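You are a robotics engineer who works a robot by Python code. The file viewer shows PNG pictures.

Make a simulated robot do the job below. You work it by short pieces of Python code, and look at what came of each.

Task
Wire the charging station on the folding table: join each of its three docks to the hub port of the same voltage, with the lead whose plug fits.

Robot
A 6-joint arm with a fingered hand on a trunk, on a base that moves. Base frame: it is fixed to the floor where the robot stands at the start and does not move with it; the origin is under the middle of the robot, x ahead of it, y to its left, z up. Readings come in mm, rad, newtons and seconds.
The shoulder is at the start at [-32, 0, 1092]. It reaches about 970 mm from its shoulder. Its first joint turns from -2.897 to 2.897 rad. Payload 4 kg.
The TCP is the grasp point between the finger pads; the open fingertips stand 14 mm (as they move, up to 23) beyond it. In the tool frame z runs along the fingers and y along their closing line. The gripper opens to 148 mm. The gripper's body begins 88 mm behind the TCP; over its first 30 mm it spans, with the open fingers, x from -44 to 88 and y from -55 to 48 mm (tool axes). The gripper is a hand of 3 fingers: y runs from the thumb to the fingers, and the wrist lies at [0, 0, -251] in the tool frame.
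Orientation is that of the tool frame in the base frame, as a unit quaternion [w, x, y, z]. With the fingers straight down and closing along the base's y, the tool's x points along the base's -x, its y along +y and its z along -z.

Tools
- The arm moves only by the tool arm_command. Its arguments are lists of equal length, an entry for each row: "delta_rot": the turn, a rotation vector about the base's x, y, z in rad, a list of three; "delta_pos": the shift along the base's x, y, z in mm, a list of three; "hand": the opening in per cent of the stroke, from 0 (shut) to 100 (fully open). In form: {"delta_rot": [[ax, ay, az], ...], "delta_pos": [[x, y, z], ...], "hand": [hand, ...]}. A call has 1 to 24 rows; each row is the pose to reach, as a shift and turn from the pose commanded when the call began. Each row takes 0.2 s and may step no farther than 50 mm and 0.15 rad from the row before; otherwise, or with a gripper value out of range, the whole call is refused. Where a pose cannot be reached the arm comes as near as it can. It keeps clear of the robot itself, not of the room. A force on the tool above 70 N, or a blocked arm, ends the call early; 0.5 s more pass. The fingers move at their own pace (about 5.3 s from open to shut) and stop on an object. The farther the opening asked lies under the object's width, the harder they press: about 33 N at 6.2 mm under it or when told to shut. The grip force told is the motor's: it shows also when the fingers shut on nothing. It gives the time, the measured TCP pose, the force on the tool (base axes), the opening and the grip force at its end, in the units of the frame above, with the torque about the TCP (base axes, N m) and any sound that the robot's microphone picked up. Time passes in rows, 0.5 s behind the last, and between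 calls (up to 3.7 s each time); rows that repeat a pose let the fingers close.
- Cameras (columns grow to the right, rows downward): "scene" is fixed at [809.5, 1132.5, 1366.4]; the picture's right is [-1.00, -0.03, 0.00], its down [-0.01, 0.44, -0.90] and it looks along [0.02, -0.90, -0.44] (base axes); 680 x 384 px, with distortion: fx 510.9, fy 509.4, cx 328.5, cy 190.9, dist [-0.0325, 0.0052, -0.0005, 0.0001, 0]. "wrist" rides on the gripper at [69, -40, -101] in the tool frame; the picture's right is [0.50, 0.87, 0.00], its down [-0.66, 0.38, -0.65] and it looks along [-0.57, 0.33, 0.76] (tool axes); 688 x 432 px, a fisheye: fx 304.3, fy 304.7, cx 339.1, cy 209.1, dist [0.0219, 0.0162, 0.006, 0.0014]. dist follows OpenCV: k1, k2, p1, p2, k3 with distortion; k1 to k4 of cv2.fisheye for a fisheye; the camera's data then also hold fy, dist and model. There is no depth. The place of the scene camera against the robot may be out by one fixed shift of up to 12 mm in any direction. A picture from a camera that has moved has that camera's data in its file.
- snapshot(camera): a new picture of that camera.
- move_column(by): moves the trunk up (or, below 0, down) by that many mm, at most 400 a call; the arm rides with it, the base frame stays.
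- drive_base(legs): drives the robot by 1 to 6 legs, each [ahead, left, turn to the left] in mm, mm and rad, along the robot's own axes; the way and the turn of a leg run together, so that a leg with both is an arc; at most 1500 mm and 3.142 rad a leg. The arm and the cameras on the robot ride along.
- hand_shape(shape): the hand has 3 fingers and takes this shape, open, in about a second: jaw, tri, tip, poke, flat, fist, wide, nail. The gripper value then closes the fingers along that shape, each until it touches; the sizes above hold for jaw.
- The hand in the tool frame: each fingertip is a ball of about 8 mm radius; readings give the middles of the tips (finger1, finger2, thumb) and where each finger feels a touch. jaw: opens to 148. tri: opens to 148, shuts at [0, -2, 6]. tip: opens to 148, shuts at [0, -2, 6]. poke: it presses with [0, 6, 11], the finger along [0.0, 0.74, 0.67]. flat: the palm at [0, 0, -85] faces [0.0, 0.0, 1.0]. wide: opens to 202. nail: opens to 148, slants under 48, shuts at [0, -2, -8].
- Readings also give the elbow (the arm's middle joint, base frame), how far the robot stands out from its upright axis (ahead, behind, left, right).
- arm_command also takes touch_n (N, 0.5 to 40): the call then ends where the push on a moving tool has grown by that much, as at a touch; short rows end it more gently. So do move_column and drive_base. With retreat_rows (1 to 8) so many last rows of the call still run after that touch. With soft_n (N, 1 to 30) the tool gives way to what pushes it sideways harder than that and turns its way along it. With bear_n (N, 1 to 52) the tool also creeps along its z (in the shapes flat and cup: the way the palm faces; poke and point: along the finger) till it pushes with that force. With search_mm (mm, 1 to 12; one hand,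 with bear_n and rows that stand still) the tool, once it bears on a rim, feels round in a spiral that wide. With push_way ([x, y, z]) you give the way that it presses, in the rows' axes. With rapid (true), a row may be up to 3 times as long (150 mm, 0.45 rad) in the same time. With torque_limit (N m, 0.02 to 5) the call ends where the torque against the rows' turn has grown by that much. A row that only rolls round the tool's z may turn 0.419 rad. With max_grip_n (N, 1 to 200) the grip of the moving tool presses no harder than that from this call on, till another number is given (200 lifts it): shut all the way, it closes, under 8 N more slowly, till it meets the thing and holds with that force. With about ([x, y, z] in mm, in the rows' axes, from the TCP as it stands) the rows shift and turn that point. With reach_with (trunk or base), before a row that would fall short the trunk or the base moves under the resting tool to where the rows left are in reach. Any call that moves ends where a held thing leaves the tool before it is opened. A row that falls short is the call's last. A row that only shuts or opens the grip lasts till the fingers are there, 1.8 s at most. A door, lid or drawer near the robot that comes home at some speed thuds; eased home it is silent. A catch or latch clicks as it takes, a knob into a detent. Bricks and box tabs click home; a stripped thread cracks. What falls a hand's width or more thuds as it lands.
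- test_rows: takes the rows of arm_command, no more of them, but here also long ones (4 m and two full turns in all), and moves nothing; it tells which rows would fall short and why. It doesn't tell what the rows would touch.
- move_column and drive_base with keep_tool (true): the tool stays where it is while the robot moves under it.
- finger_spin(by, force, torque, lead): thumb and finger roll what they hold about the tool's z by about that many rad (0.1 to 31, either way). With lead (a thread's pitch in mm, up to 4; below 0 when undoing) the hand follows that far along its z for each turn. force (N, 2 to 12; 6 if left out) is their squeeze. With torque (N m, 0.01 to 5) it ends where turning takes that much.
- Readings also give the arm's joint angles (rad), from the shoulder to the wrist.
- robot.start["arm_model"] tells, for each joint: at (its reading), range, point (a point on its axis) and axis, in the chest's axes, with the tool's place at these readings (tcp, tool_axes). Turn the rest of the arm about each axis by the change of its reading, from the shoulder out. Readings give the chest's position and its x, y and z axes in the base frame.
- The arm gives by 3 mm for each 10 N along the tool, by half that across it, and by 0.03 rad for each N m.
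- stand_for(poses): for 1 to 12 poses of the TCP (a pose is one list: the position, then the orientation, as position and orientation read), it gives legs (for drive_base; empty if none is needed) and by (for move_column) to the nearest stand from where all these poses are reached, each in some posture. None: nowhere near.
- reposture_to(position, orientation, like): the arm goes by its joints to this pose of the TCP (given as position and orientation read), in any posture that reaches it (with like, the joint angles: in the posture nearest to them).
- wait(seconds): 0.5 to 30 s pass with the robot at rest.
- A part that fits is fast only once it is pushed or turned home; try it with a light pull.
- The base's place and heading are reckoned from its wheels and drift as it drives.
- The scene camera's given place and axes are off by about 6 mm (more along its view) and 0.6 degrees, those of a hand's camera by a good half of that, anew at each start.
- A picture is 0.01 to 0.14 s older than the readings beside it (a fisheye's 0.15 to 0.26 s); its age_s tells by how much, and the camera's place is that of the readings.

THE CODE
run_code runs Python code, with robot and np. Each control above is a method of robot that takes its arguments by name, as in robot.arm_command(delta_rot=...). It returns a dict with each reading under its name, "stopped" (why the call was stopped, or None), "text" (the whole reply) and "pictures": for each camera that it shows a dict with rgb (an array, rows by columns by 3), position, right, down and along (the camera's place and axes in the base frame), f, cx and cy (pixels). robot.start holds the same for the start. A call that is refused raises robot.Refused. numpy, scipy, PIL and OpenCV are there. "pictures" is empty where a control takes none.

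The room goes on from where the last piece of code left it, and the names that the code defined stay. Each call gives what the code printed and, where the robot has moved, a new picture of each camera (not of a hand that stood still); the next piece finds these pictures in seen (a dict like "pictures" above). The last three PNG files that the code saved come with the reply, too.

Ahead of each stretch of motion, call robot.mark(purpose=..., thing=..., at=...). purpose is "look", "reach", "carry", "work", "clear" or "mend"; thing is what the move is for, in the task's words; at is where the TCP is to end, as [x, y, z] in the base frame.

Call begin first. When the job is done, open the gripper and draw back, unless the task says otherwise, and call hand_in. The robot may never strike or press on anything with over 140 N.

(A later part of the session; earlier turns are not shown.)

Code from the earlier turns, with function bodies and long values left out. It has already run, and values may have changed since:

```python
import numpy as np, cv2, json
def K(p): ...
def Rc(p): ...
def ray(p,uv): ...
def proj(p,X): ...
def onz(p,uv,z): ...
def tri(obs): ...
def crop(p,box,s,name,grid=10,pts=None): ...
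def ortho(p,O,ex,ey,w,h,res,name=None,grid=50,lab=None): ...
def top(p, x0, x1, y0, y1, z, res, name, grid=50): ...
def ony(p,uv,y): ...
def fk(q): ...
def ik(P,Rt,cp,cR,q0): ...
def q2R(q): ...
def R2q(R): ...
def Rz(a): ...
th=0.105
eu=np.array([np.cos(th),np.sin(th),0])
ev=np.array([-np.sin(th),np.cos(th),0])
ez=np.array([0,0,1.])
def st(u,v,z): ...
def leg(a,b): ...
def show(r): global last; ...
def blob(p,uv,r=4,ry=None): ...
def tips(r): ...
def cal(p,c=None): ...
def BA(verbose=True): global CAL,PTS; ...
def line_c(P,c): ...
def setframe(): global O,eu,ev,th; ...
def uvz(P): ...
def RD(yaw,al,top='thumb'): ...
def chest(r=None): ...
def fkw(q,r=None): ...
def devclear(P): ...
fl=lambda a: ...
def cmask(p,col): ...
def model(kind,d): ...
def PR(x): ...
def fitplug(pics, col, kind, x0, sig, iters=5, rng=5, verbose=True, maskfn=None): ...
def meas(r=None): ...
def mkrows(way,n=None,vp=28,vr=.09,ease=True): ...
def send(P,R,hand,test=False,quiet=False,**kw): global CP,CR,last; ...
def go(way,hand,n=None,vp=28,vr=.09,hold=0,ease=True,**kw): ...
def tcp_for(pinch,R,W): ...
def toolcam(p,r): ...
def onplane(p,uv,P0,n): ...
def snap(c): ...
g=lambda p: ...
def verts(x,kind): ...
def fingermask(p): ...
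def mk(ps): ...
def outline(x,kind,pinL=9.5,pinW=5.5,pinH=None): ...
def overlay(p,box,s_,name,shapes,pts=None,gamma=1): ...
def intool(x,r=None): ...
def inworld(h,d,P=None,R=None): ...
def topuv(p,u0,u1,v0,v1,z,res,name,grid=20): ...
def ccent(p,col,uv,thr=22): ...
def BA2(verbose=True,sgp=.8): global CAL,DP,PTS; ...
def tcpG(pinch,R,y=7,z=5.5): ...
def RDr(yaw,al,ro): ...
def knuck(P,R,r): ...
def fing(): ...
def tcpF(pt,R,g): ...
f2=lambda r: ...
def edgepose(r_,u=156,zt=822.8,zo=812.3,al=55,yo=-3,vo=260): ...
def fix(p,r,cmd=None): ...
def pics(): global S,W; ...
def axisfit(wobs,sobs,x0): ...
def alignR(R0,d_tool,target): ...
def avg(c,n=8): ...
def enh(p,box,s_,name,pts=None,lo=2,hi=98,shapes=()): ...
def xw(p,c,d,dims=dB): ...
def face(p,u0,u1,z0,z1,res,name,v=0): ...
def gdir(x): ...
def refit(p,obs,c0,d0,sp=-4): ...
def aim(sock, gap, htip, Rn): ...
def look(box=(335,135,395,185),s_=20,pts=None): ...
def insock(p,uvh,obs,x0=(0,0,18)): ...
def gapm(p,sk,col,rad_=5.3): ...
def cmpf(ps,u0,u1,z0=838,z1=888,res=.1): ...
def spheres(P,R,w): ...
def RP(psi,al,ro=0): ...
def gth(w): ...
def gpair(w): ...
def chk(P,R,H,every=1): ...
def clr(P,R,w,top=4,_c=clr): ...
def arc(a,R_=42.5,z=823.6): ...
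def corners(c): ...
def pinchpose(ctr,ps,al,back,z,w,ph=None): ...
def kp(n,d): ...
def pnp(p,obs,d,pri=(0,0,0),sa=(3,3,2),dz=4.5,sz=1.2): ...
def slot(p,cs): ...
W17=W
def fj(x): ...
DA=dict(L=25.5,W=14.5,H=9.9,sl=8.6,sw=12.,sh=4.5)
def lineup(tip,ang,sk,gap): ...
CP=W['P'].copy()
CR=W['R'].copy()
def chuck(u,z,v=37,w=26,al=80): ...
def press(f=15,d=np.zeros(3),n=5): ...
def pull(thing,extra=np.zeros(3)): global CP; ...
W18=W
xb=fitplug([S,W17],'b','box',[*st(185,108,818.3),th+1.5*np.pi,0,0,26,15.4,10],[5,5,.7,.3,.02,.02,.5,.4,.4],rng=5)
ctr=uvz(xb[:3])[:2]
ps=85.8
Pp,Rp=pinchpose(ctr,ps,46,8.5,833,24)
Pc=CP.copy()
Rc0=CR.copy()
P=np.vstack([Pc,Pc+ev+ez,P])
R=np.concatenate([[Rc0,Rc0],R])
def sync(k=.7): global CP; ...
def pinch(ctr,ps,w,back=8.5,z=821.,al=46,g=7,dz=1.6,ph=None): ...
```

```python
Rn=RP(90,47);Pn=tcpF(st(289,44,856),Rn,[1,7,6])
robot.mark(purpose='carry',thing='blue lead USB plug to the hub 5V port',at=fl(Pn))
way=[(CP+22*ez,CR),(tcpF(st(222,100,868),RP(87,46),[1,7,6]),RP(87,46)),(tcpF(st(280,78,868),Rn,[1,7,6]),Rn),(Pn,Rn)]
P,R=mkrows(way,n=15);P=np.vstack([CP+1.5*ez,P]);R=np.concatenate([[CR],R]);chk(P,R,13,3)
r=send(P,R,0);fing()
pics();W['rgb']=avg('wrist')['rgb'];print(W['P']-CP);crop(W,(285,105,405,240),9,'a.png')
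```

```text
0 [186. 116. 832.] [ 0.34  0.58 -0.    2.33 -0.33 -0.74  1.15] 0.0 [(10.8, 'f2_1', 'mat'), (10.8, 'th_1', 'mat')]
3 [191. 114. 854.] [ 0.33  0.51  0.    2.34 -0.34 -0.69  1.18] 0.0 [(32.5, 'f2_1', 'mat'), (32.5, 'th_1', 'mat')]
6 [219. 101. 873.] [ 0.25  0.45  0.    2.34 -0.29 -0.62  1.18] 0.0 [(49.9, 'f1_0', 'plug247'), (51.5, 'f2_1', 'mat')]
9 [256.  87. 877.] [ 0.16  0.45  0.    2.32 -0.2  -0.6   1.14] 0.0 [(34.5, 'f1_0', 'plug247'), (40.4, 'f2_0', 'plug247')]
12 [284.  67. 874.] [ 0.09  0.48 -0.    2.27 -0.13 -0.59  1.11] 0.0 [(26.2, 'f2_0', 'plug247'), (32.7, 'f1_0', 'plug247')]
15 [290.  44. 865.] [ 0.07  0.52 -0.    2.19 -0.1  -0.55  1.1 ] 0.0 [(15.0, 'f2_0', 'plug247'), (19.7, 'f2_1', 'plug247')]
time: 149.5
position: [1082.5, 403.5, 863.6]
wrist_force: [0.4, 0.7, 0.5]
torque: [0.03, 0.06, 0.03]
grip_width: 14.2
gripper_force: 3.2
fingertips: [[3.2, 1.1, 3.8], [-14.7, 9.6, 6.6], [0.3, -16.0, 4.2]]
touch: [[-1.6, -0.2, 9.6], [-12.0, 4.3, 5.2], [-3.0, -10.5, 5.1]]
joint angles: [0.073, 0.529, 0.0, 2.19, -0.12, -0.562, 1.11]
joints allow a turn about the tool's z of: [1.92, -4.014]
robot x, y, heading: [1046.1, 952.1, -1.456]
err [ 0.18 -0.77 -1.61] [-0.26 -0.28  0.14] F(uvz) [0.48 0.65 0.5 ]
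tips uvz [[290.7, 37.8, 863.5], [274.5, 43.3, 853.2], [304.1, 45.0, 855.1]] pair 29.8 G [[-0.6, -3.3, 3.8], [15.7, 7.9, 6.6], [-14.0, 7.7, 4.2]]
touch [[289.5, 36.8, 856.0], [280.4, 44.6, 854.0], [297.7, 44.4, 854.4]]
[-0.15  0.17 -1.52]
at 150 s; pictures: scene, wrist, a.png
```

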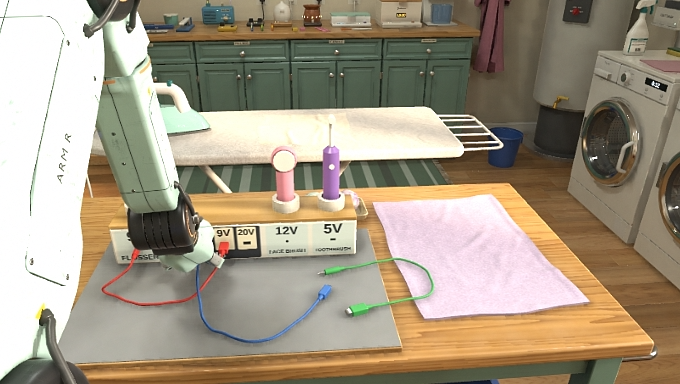

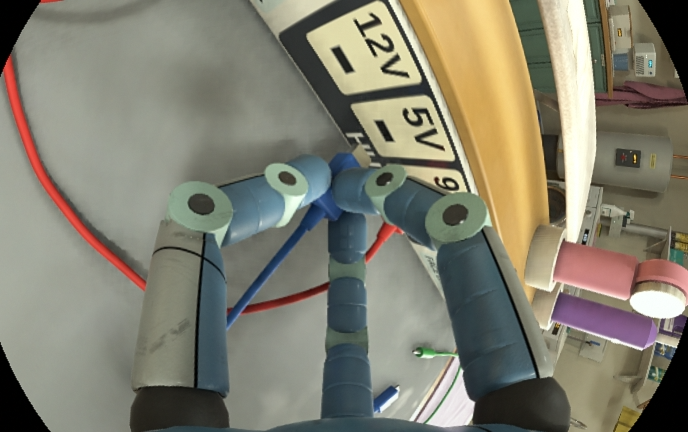

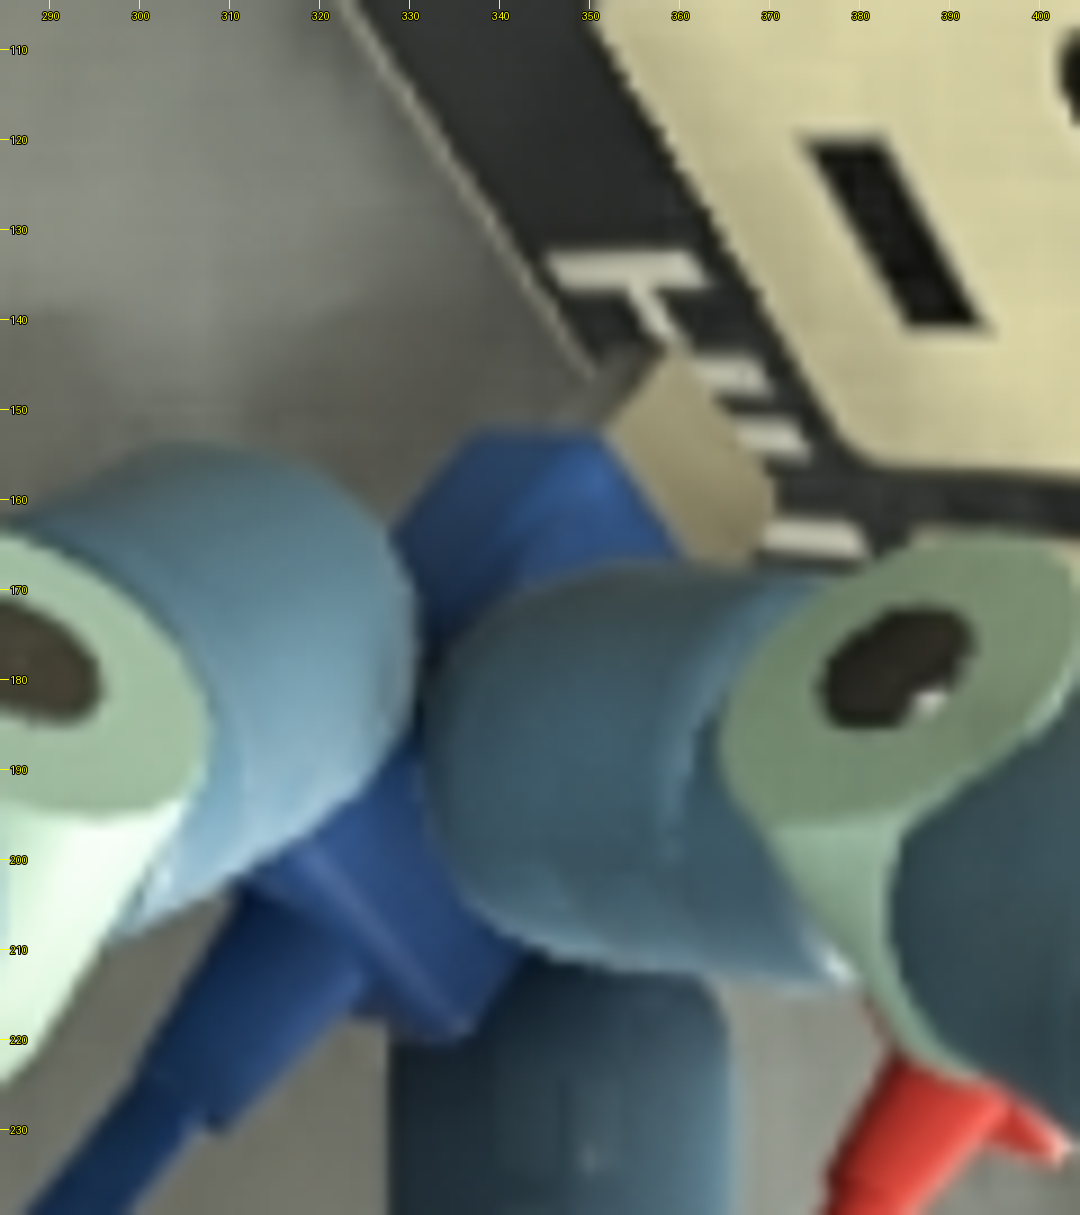

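```python
tip,Rpl=pnp(W,dict(ftl=(350.8,152.9),fbl=(337.3,152),rtl=(318.5,199),rtr=(335.3,219.5),stl=(359.5,143),str=(371.5,162.5),rel=(304.5,226.5)),DA,pri=(0,0,0),sa=(4,4,2),dz=2.3)
sk=slot(W,[(373.3,119.8),(382.6,119.7),(394.3,141.3),(385.3,141)])
topuv(W,270,315,5,65,856.8,.06,'a.png',5)
```

```text
ctr [289.89  37.42 852.49] yaw(+u),pitch(down),roll [1.9  0.6  2.29] sd [0.35 0.35 0.58 0.55 0.74 1.05] tip [290.6   16.09 852.27] pinch in plug [-7.77 -0.49  1.72] 
res [ 1.9  1.8 -0.7  1.7 -2.3 -1.1  0.3  1.2 -0.  -0.6 -0.6 -1.6  1.5 -1.1  0.5  0.1  1.1 -0.6 -0.5]
slot [[297.4, 852.0], [297.1, 857.9], [283.9, 857.9], [284.0, 852.0]] [290.58  -0.   854.92]
at 150 s; pictures: a.png
```

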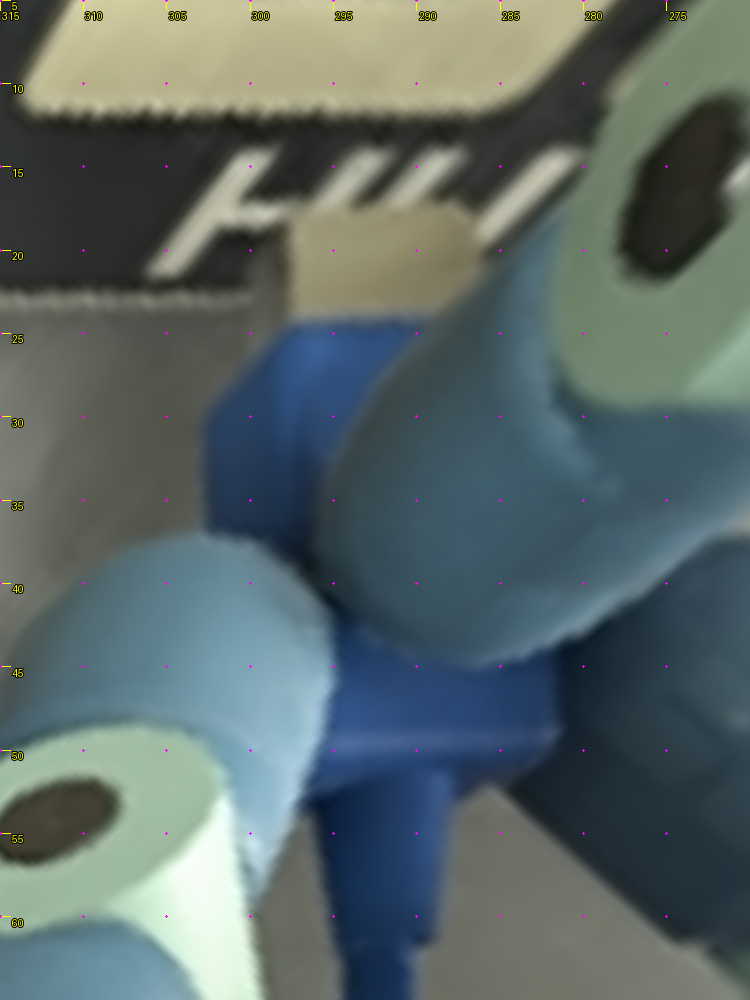

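```python
Pn,Rn=lineup(tip,[2,.6,.5],st(290.0,-.6,854.1),2.5)
r=go([(Pn,Rn)],0,n=4,touch_n=3);fing()
pics();W['rgb']=avg('wrist')['rgb'];print(W['P']-CP,uvz(cal(W)['position']));crop(W,(300,110,400,210),8,'b.png');face(W,270,304,836,864,.035,'c.png')
```

```text
time: 150.8
position: [1085.0, 391.9, 865.5]
wrist_force: [-0.6, -0.4, -0.3]
torque: [0.02, 0.0, -0.01]
grip_width: 14.1
gripper_force: 3.1
fingertips: [[2.6, 0.3, 4.0], [-14.7, 9.6, 6.6], [0.3, -16.0, 4.2]]
touch: [[-2.2, 0.1, 10.2], [-11.6, 4.1, 5.0], [-3.2, -10.3, 4.6]]
joint angles: [0.051, 0.539, 0.0, 2.152, -0.031, -0.541, 1.063]
joints allow a turn about the tool's z of: [1.92, -4.014]
robot x, y, heading: [1046.1, 952.1, -1.456]
err [ 0.62  1.55 -1.25] [-0.14 -0.17  0.37] F(uvz) [-0.64 -0.33 -0.3 ]
tips uvz [[292.2, 26.4, 864.6], [275.6, 31.9, 855.3], [305.3, 32.7, 856.9]] pair 29.8 G [[-1.0, -2.4, 4.0], [15.7, 7.9, 6.6], [-14.0, 7.7, 4.2]]
touch [[289.8, 24.8, 857.3], [281.9, 33.0, 856.3], [298.6, 32.7, 856.5]]
[ 1.23  0.96 -0.61] [361.77  74.24 957.31]
at 151 s; pictures: scene, wrist, b.png, c.png
```

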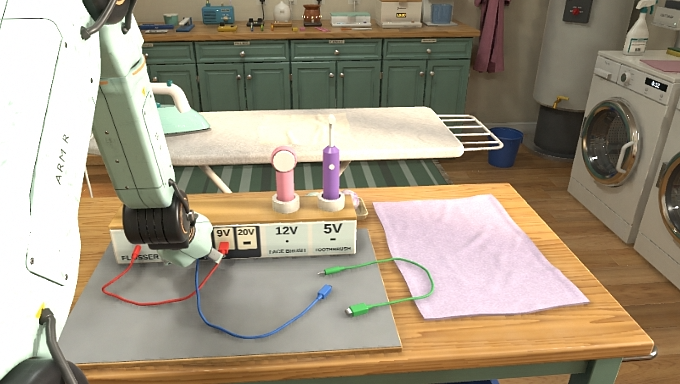

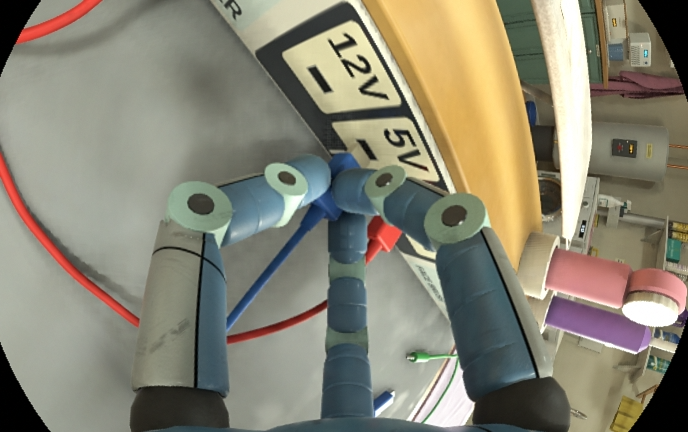

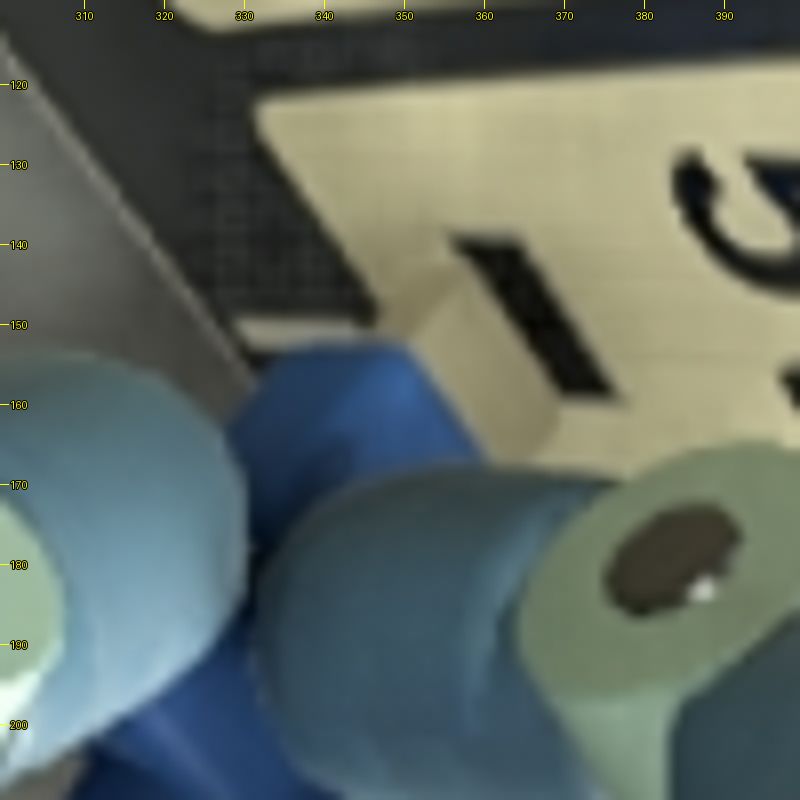

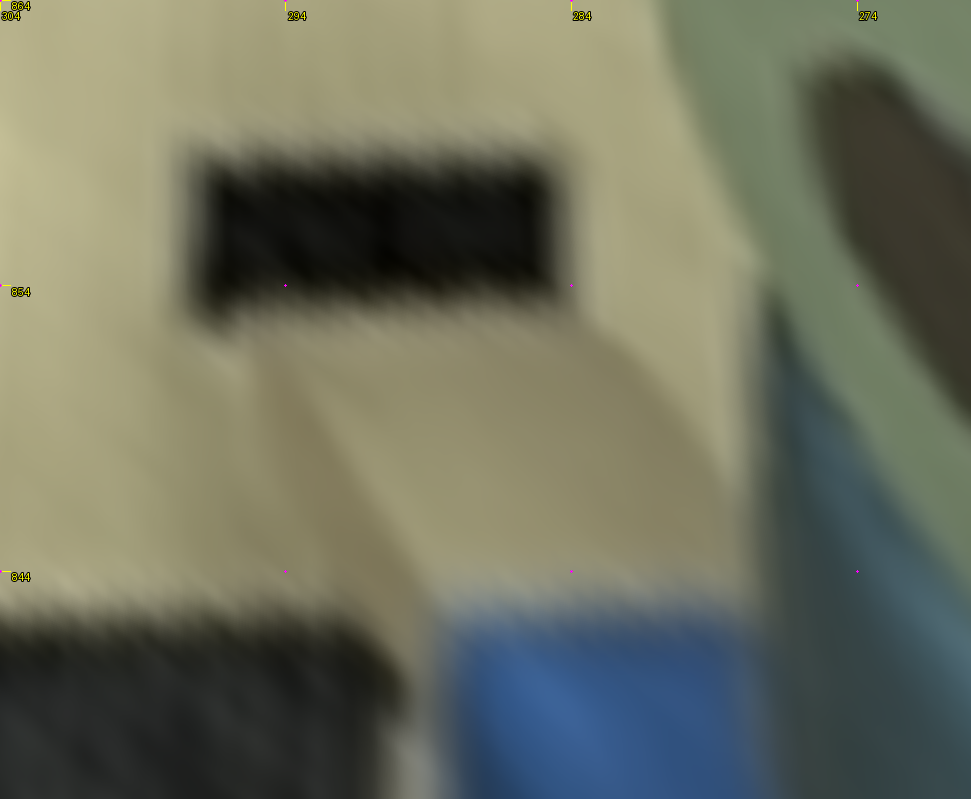

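```python
enh(W,(290,130,385,238),11,'a.png',lo=1,hi=99)
```

```text
at 151 s; pictures: a.png
```

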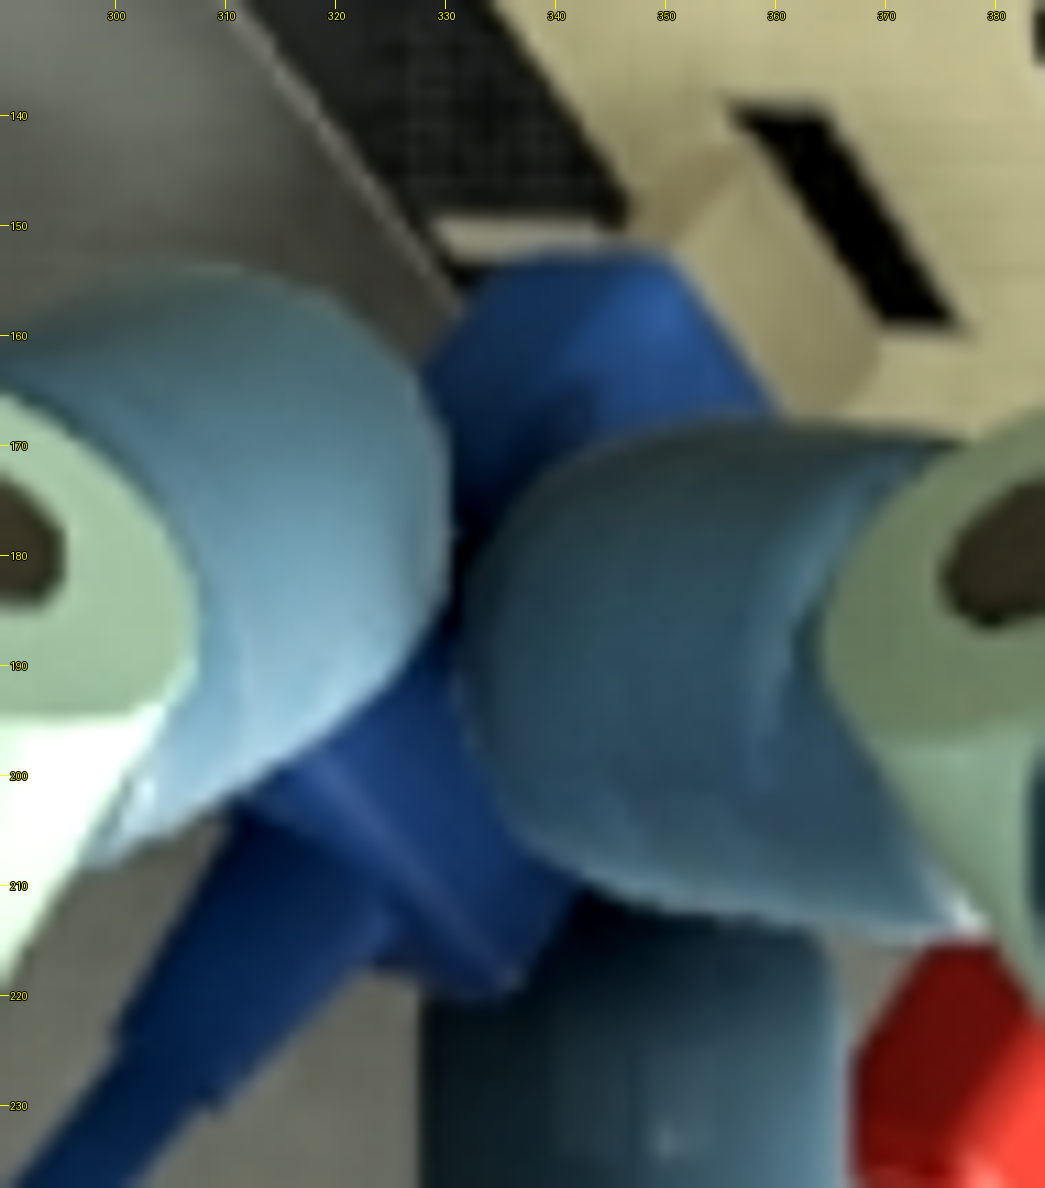

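```python
tip,Rpl=pnp(W,dict(ftl=(349.8,152.7),fbl=(336.3,152.2),rtl=(318.7,199),rtr=(335.5,219.3),stl=(358,142.5),str=(370.5,161.7),rel=(304.7,227)),DA,pri=(0,0,0),sa=(4,4,2),dz=2.3)
sk=slot(W,[(355.3,138.7),(364.6,138.8),(377.5,159.7),(368.3,159.3)])
print(uvz(W['P']))
```

```text
ctr [291.58  23.94 854.78] yaw(+u),pitch(down),roll [0.78 1.07 1.74] sd [0.36 0.35 0.57 0.55 0.73 1.04] tip [291.88   2.6  854.38] pinch in plug [-7.77 -0.48  1.81] 
res [ 1.9  1.5 -0.9  1.2 -2.5 -0.8  0.3  1.3  0.3 -0.5 -0.8 -1.4  1.8 -1.3  0.2  0.3  0.9 -0.6 -0.4]
slot [[297.7, 852.7], [297.5, 858.8], [284.4, 858.7], [284.2, 852.5]] [290.95   0.   855.66]
[291.79  30.37 866.14]
at 151 s; pictures: none, as the robot has not moved
```

```python
robot.mark(purpose='work',thing='blue lead USB plug into the hub 5V port',at=fl(CP-9*ev))
Pst=CP.copy();d=-1.3*eu+.5*ez
r=go([(CP+d-1.3*ev,CR),(CP+d-9*ev,CR)],0,n=7,ease=False,touch_n=3);fing();print(uvz(meas()[0])-uvz(Pst))
pics();W['rgb']=avg('wrist')['rgb'];print(W['P']-CP);enh(W,(290,130,385,238),11,'a.png',lo=1,hi=99);face(W,270,304,836,864,.035,'c.png')
```

```text
time: 152.7
position: [1083.0, 383.2, 866.1]
wrist_force: [-0.2, 2.5, -0.2]
torque: [0.03, 0.02, 0.03]
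grip_width: 13.5
gripper_force: 5.2
fingertips: [[0.2, 0.7, 3.1], [-14.7, 9.6, 6.6], [0.4, -14.4, 5.1]]
touch: [-, [-11.7, 5.2, 4.6], [-3.6, -10.5, 5.7]]
joint angles: [0.054, 0.548, 0.0, 2.124, -0.037, -0.52, 1.066]
joints allow a turn about the tool's z of: [1.92, -4.014]
robot x, y, heading: [1046.1, 952.1, -1.456]
err [-1.1   1.94 -1.15] [-0.14 -0.17  0.37] F(uvz) [ 0.08  2.51 -0.2 ]
tips uvz [[287.7, 20.0, 864.4], [272.6, 23.5, 855.9], [300.9, 23.1, 857.5]] pair 28.4 G [[0.5, -0.5, 3.1], [15.7, 7.9, 6.6], [-12.7, 6.9, 5.1]]
touch [None, [277.9, 24.6, 857.5], [295.6, 23.8, 856.0]]
[-2.18 -6.95 -0.65]
[-0.76  1.29 -1.13]
at 153 s; pictures: scene, wrist, a.png, c.png
```

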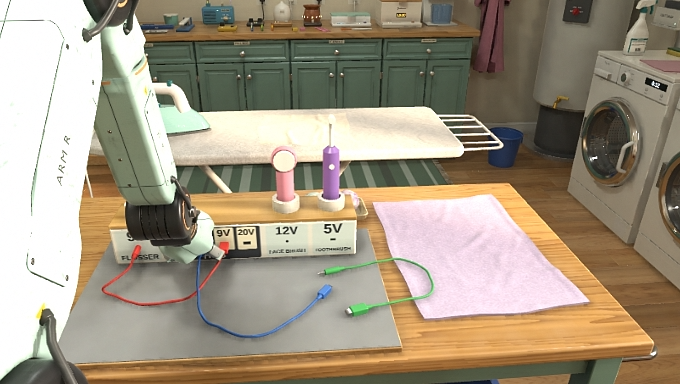

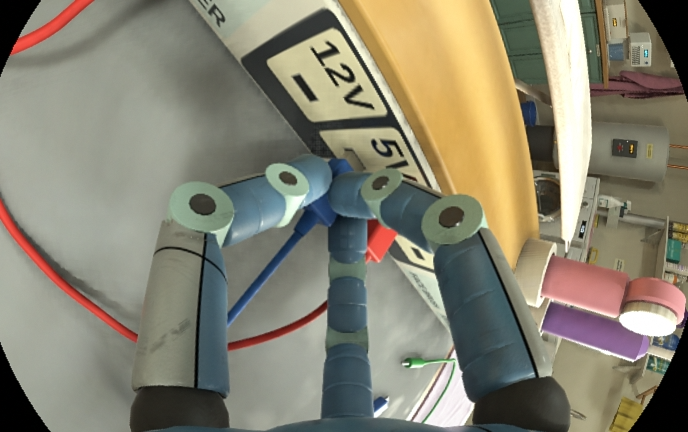

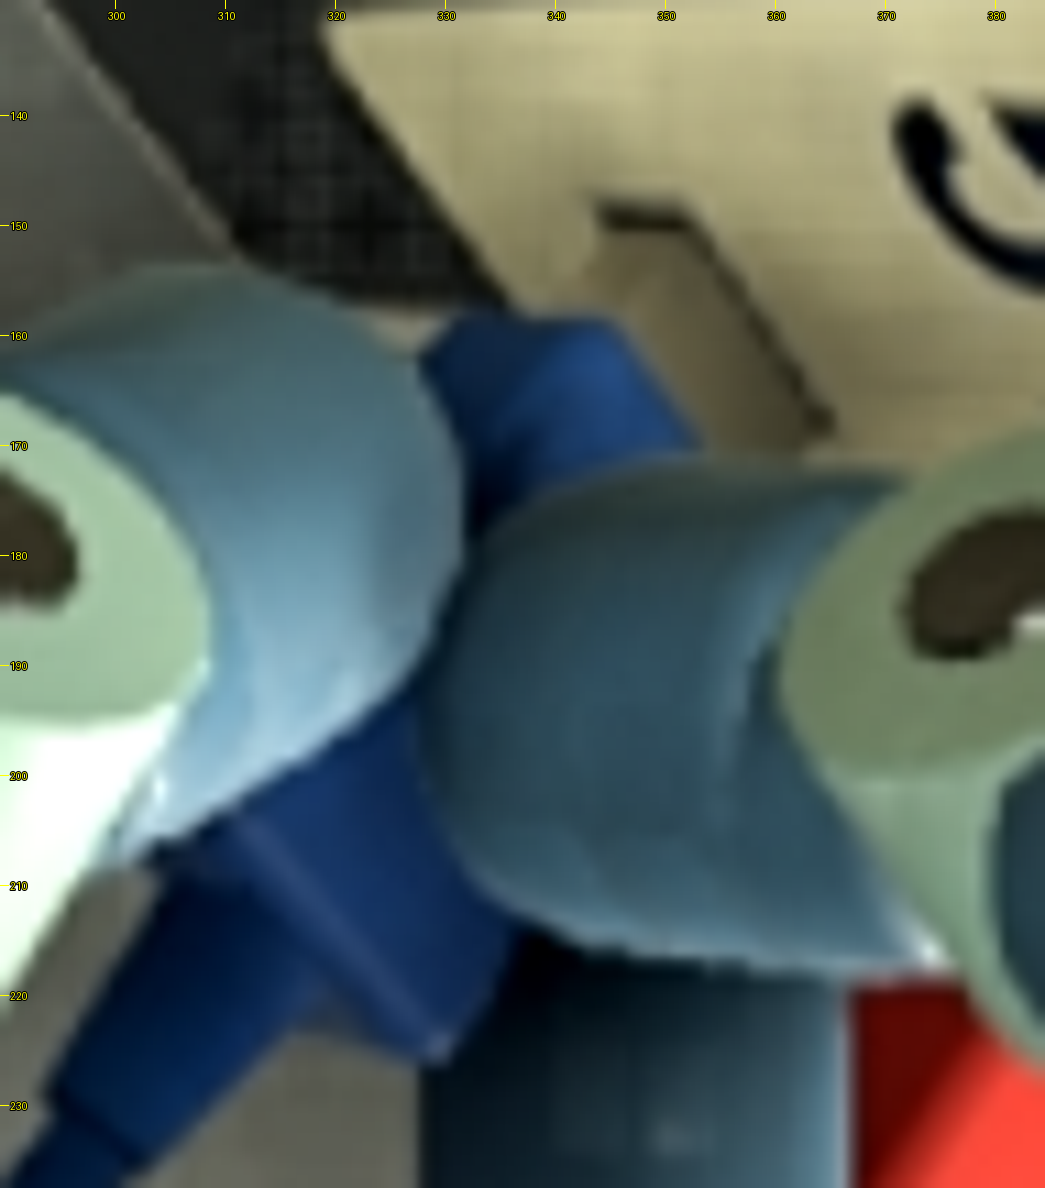

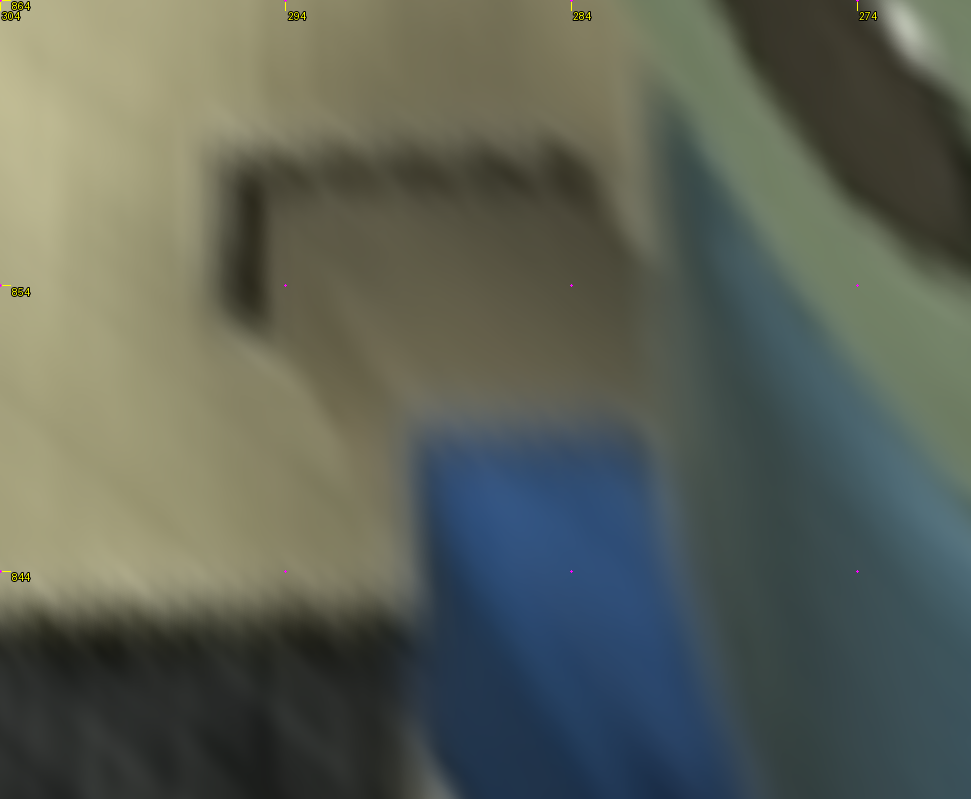

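```python
tip,Rpl=pnp(W,dict(ftl=(344.8,158.8),fbl=(331.3,158),rtl=(311.5,204.3),rtr=(330,225),rel=(298.3,232.5)),DA,pri=(0,0,0),sa=(4,4,2),dz=3)
sk=slot(W,[(342.5,147.5),(352,147.8),(366,168.8),(356.5,168.5)])
P=np.array([CP+1.2*eu+.7*ev,CP+1.8*eu,CP+1.8*eu-1.2*ev,CP+1.8*eu-2.4*ev,CP+1.8*eu-3.6*ev])
r=send(P,np.array([CR]*5),0,touch_n=3);fing();print(uvz(meas()[0])-uvz(Pst))
pics();W['rgb']=avg('wrist')['rgb'];print(W['P']-CP);enh(W,(285,130,380,238),11,'a.png',lo=1,hi=99);face(W,270,304,836,864,.035,'c.png')
```

```text
ctr [288.1   18.67 853.59] yaw(+u),pitch(down),roll [0.65 0.33 1.  ] sd [0.38 0.34 0.61 0.8  1.06 1.22] tip [288.34  -2.67 853.47] pinch in plug [-3.97 -0.98  3.13] 
res [ 1.   0.4 -0.9  0.2 -1.6  0.1 -0.4  1.   2.2 -1.4  0.2  0.1  0.5 -1.2  0.1]
slot [[296.6, 852.5], [296.5, 858.8], [283.4, 858.7], [283.0, 852.1]] [289.88   0.   855.5 ]
time: 154.1
position: [1086.2, 382.7, 867.1]
wrist_force: [0.3, 0.3, 0.2]
torque: [0.01, 0.02, -0.04]
grip_width: 12.3
gripper_force: 7.1
fingertips: [[-0.2, -0.2, 2.4], [-14.1, 9.9, 6.9], [0.4, -14.4, 5.1]]
touch: [[-3.1, 0.5, 11.0], [-11.1, 5.0, 5.9], [-3.4, -9.5, 6.3]]
joint angles: [0.051, 0.548, 0.0, 2.124, -0.03, -0.522, 1.061]
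joints allow a turn about the tool's z of: [1.92, -4.014]
robot x, y, heading: [1046.1, 952.1, -1.456]
stopped in row 5: the force on the tool changed by as much as was asked; the commanded pose now lies on the row's line, as far along as the tool got
err [-0.1   4.81 -0.15] [-0.14 -0.17  0.37] F(uvz) [0.33 0.26 0.2 ]
tips uvz [[291.4, 20.2, 865.3], [275.7, 22.0, 857.2], [304.1, 22.2, 858.5]] pair 28.4 G [[-0.1, 0.3, 2.4], [15.6, 7.3, 6.9], [-12.7, 6.9, 5.1]]
touch [[289.2, 15.3, 857.9], [281.5, 22.4, 857.9], [297.9, 22.1, 857.1]]
[ 0.94 -7.81  0.35]
[ 0.04 -0.58 -0.23]
at 154 s; pictures: scene, wrist, a.png, c.png
```

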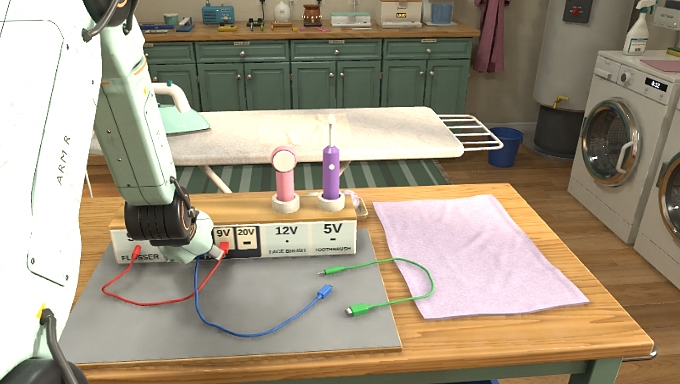

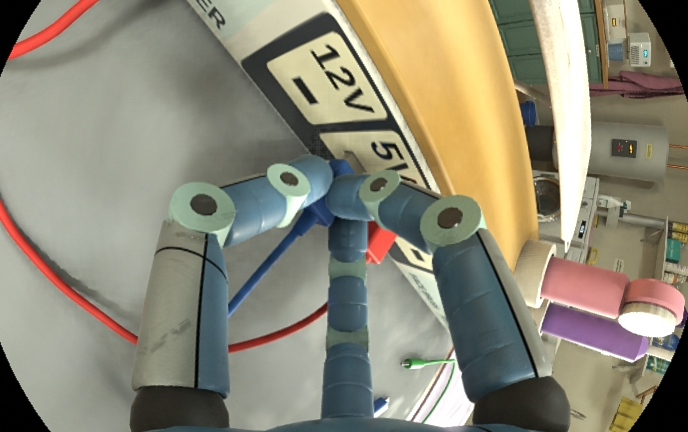

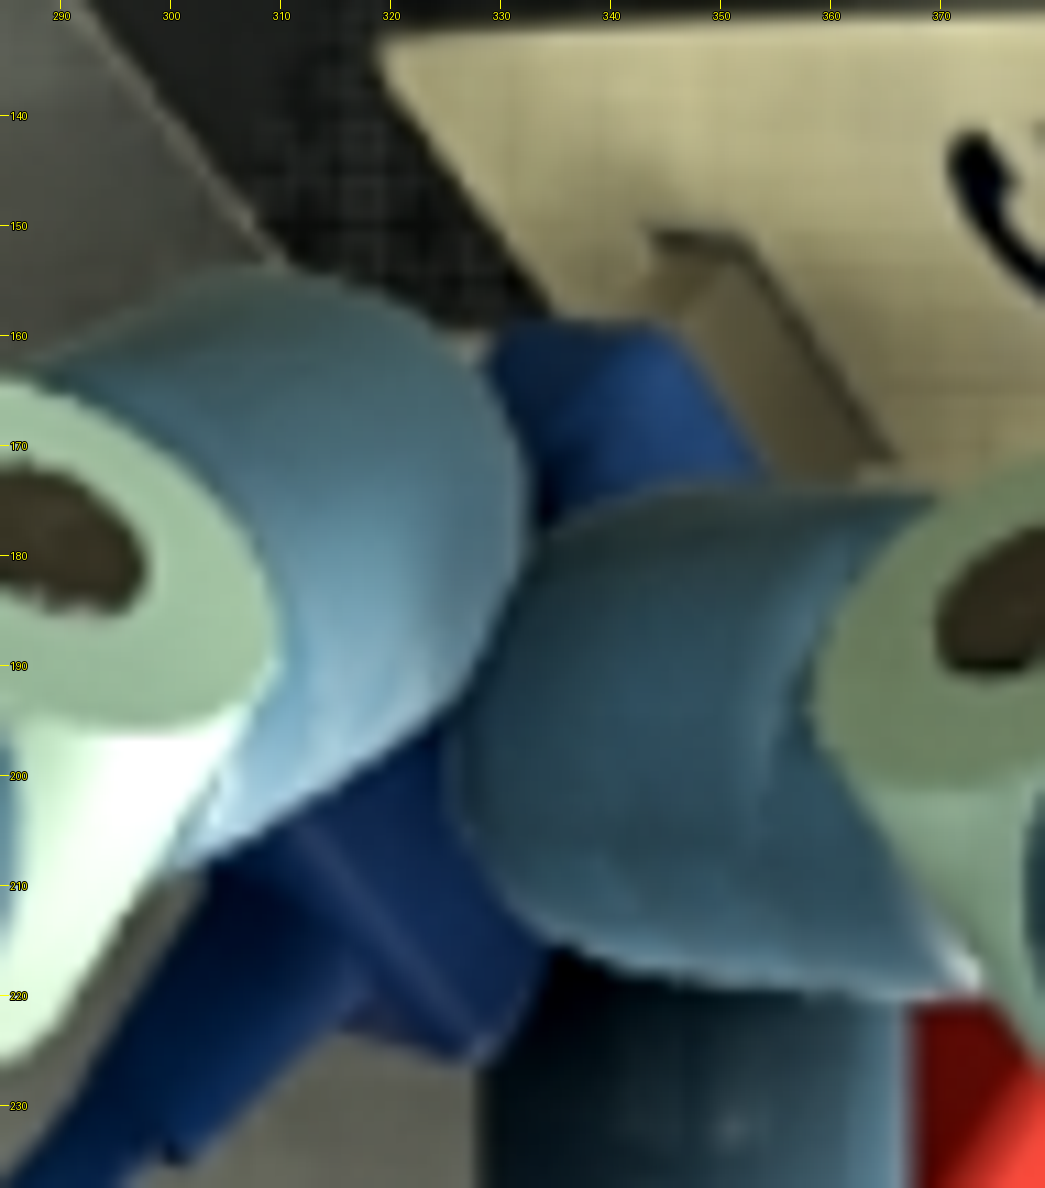

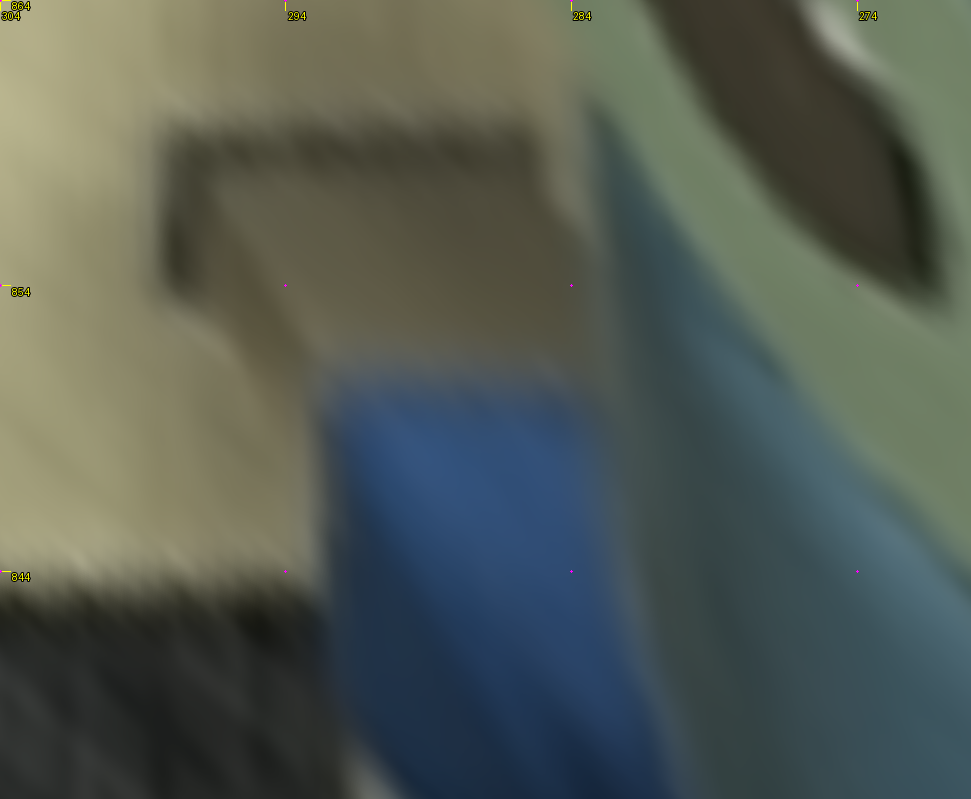

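```python
d=-.7*ez-.3*eu
P=np.array([CP+d-1.5*ev,CP+d-3*ev]+[CP+d-3.5*ev]*3)
r=send(P,np.array([CR]*5),0,bear_n=6,push_way=fl(-ev));fing();print(uvz(meas()[0])-uvz(Pst))
pics();W['rgb']=avg('wrist')['rgb'];print(W['P']-CP);enh(W,(285,130,380,238),11,'a.png',lo=1,hi=99);face(W,270,304,836,864,.035,'c.png')
```

```text
time: 155.2
position: [1087.2, 380.1, 867.1]
wrist_force: [-0.6, 5.7, 2.7]
mean force: [-0.32, 5.07, 1.4]
torque: [0.03, 0.0, 0.01]
grip_width: 12.9
gripper_force: 6.6
fingertips: [[0.9, -0.5, 1.7], [-14.4, 9.2, 5.1], [0.4, -14.4, 5.1]]
touch: [[-3.5, -0.3, 9.3], [-11.4, 3.8, 4.5], [-3.2, -9.4, 5.7]]
joint angles: [0.049, 0.552, 0.0, 2.112, -0.03, -0.511, 1.063]
joints allow a turn about the tool's z of: [1.92, -4.014]
robot x, y, heading: [1046.1, 952.1, -1.456]
err [0.9  0.91 0.7 ] [0. 0. 0.] F(uvz) [0.05 5.73 2.7 ]
tips uvz [[292.9, 17.4, 866.3], [276.9, 21.0, 857.9], [304.8, 19.5, 858.5]] pair 27.9 G [[-0.9, -0.5, 1.7], [15.2, 7.9, 5.1], [-12.7, 6.9, 5.1]]
touch [[290.4, 14.3, 858.5], [283.1, 21.3, 858.2], [298.6, 19.7, 857.7]]
[  1.64 -10.51   0.35]
[-0.76 -0.49  0.07]
at 155 s; pictures: scene, wrist, a.png, c.png
```

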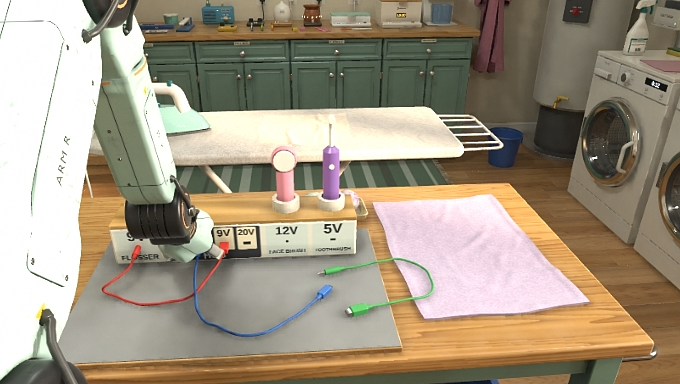

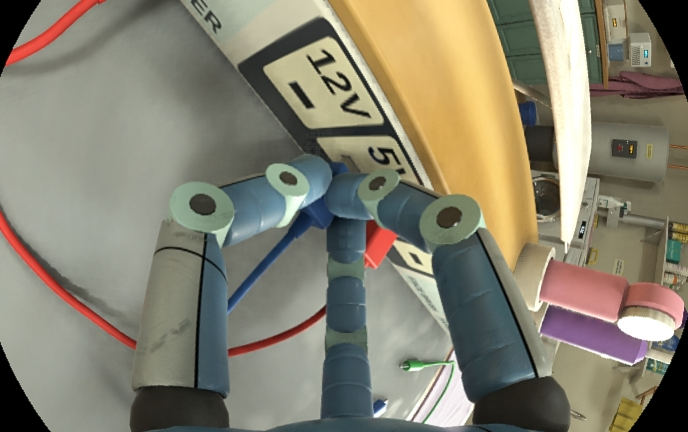

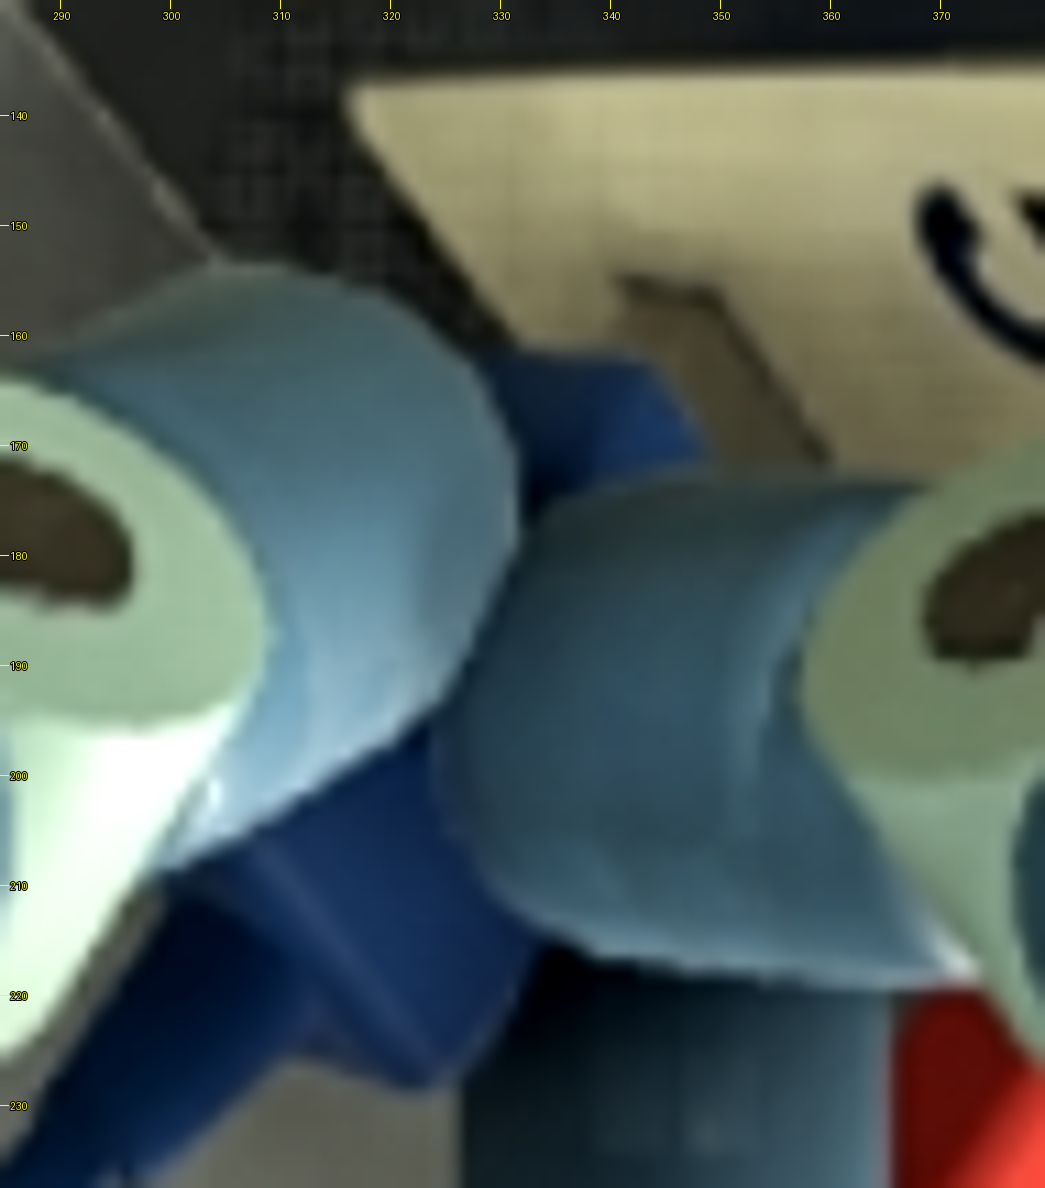

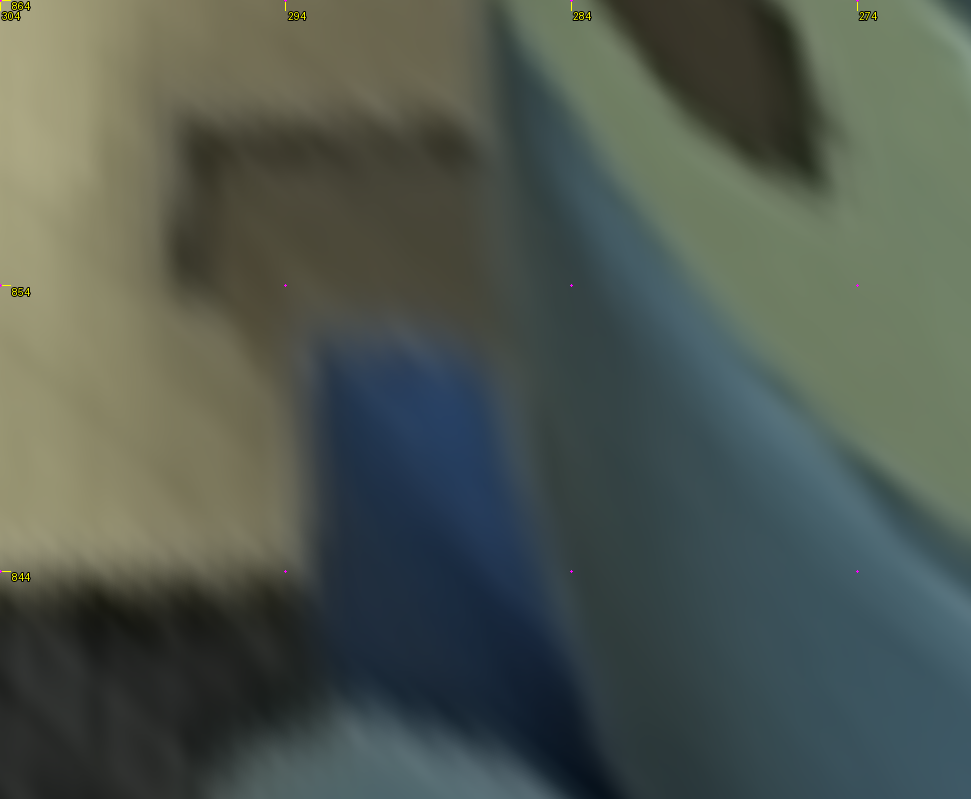

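```python
d=.5*ez
P=np.array([CP+d-1.5*ev,CP+d-3*ev]+[CP+d-3.5*ev]*2)
r=send(P,np.array([CR]*4),0,bear_n=10,push_way=fl(-ev),max_grip_n=8.5);fing();print(uvz(meas()[0])-uvz(Pst))
pics();W['rgb']=avg('wrist')['rgb'];print(W['P']-CP);enh(W,(285,130,380,238),11,'a.png',lo=1,hi=99);face(W,270,304,836,866,.035,'c.png')
```

```text
time: 156.2
position: [1086.5, 373.5, 866.5]
wrist_force: [-2.0, 3.1, 3.1]
torque: [0.01, -0.02, -0.01]
grip_width: 12.5
gripper_force: 9.3
fingertips: [[-3.1, 0.4, 0.4], [-10.9, 8.4, 3.7], [-0.1, -11.9, 3.7]]
touch: [-, [-11.1, 3.9, 9.9], [-3.2, -9.0, 6.4]]
joint angles: [0.049, 0.555, 0.0, 2.094, -0.028, -0.497, 1.063]
joints allow a turn about the tool's z of: [1.92, -4.014]
robot x, y, heading: [1046.1, 952.0, -1.456]
err [-1.1  -3.12 -1.1 ] [0.18 0.07 0.03] F(uvz) [-1.64  3.31  3.1 ]
tips uvz [[288.8, 14.0, 864.4], [277.9, 13.7, 860.2], [300.9, 13.6, 859.5]] pair 23.0 G [[1.9, 2.5, 0.4], [12.7, 5.2, 3.7], [-10.3, 6.0, 3.7]]
touch [None, [281.6, 10.7, 854.2], [296.8, 12.6, 856.8]]
[  0.2  -16.98  -0.25]
[0.26 0.68 1.03]
at 156 s; pictures: scene, wrist, a.png, c.png
```

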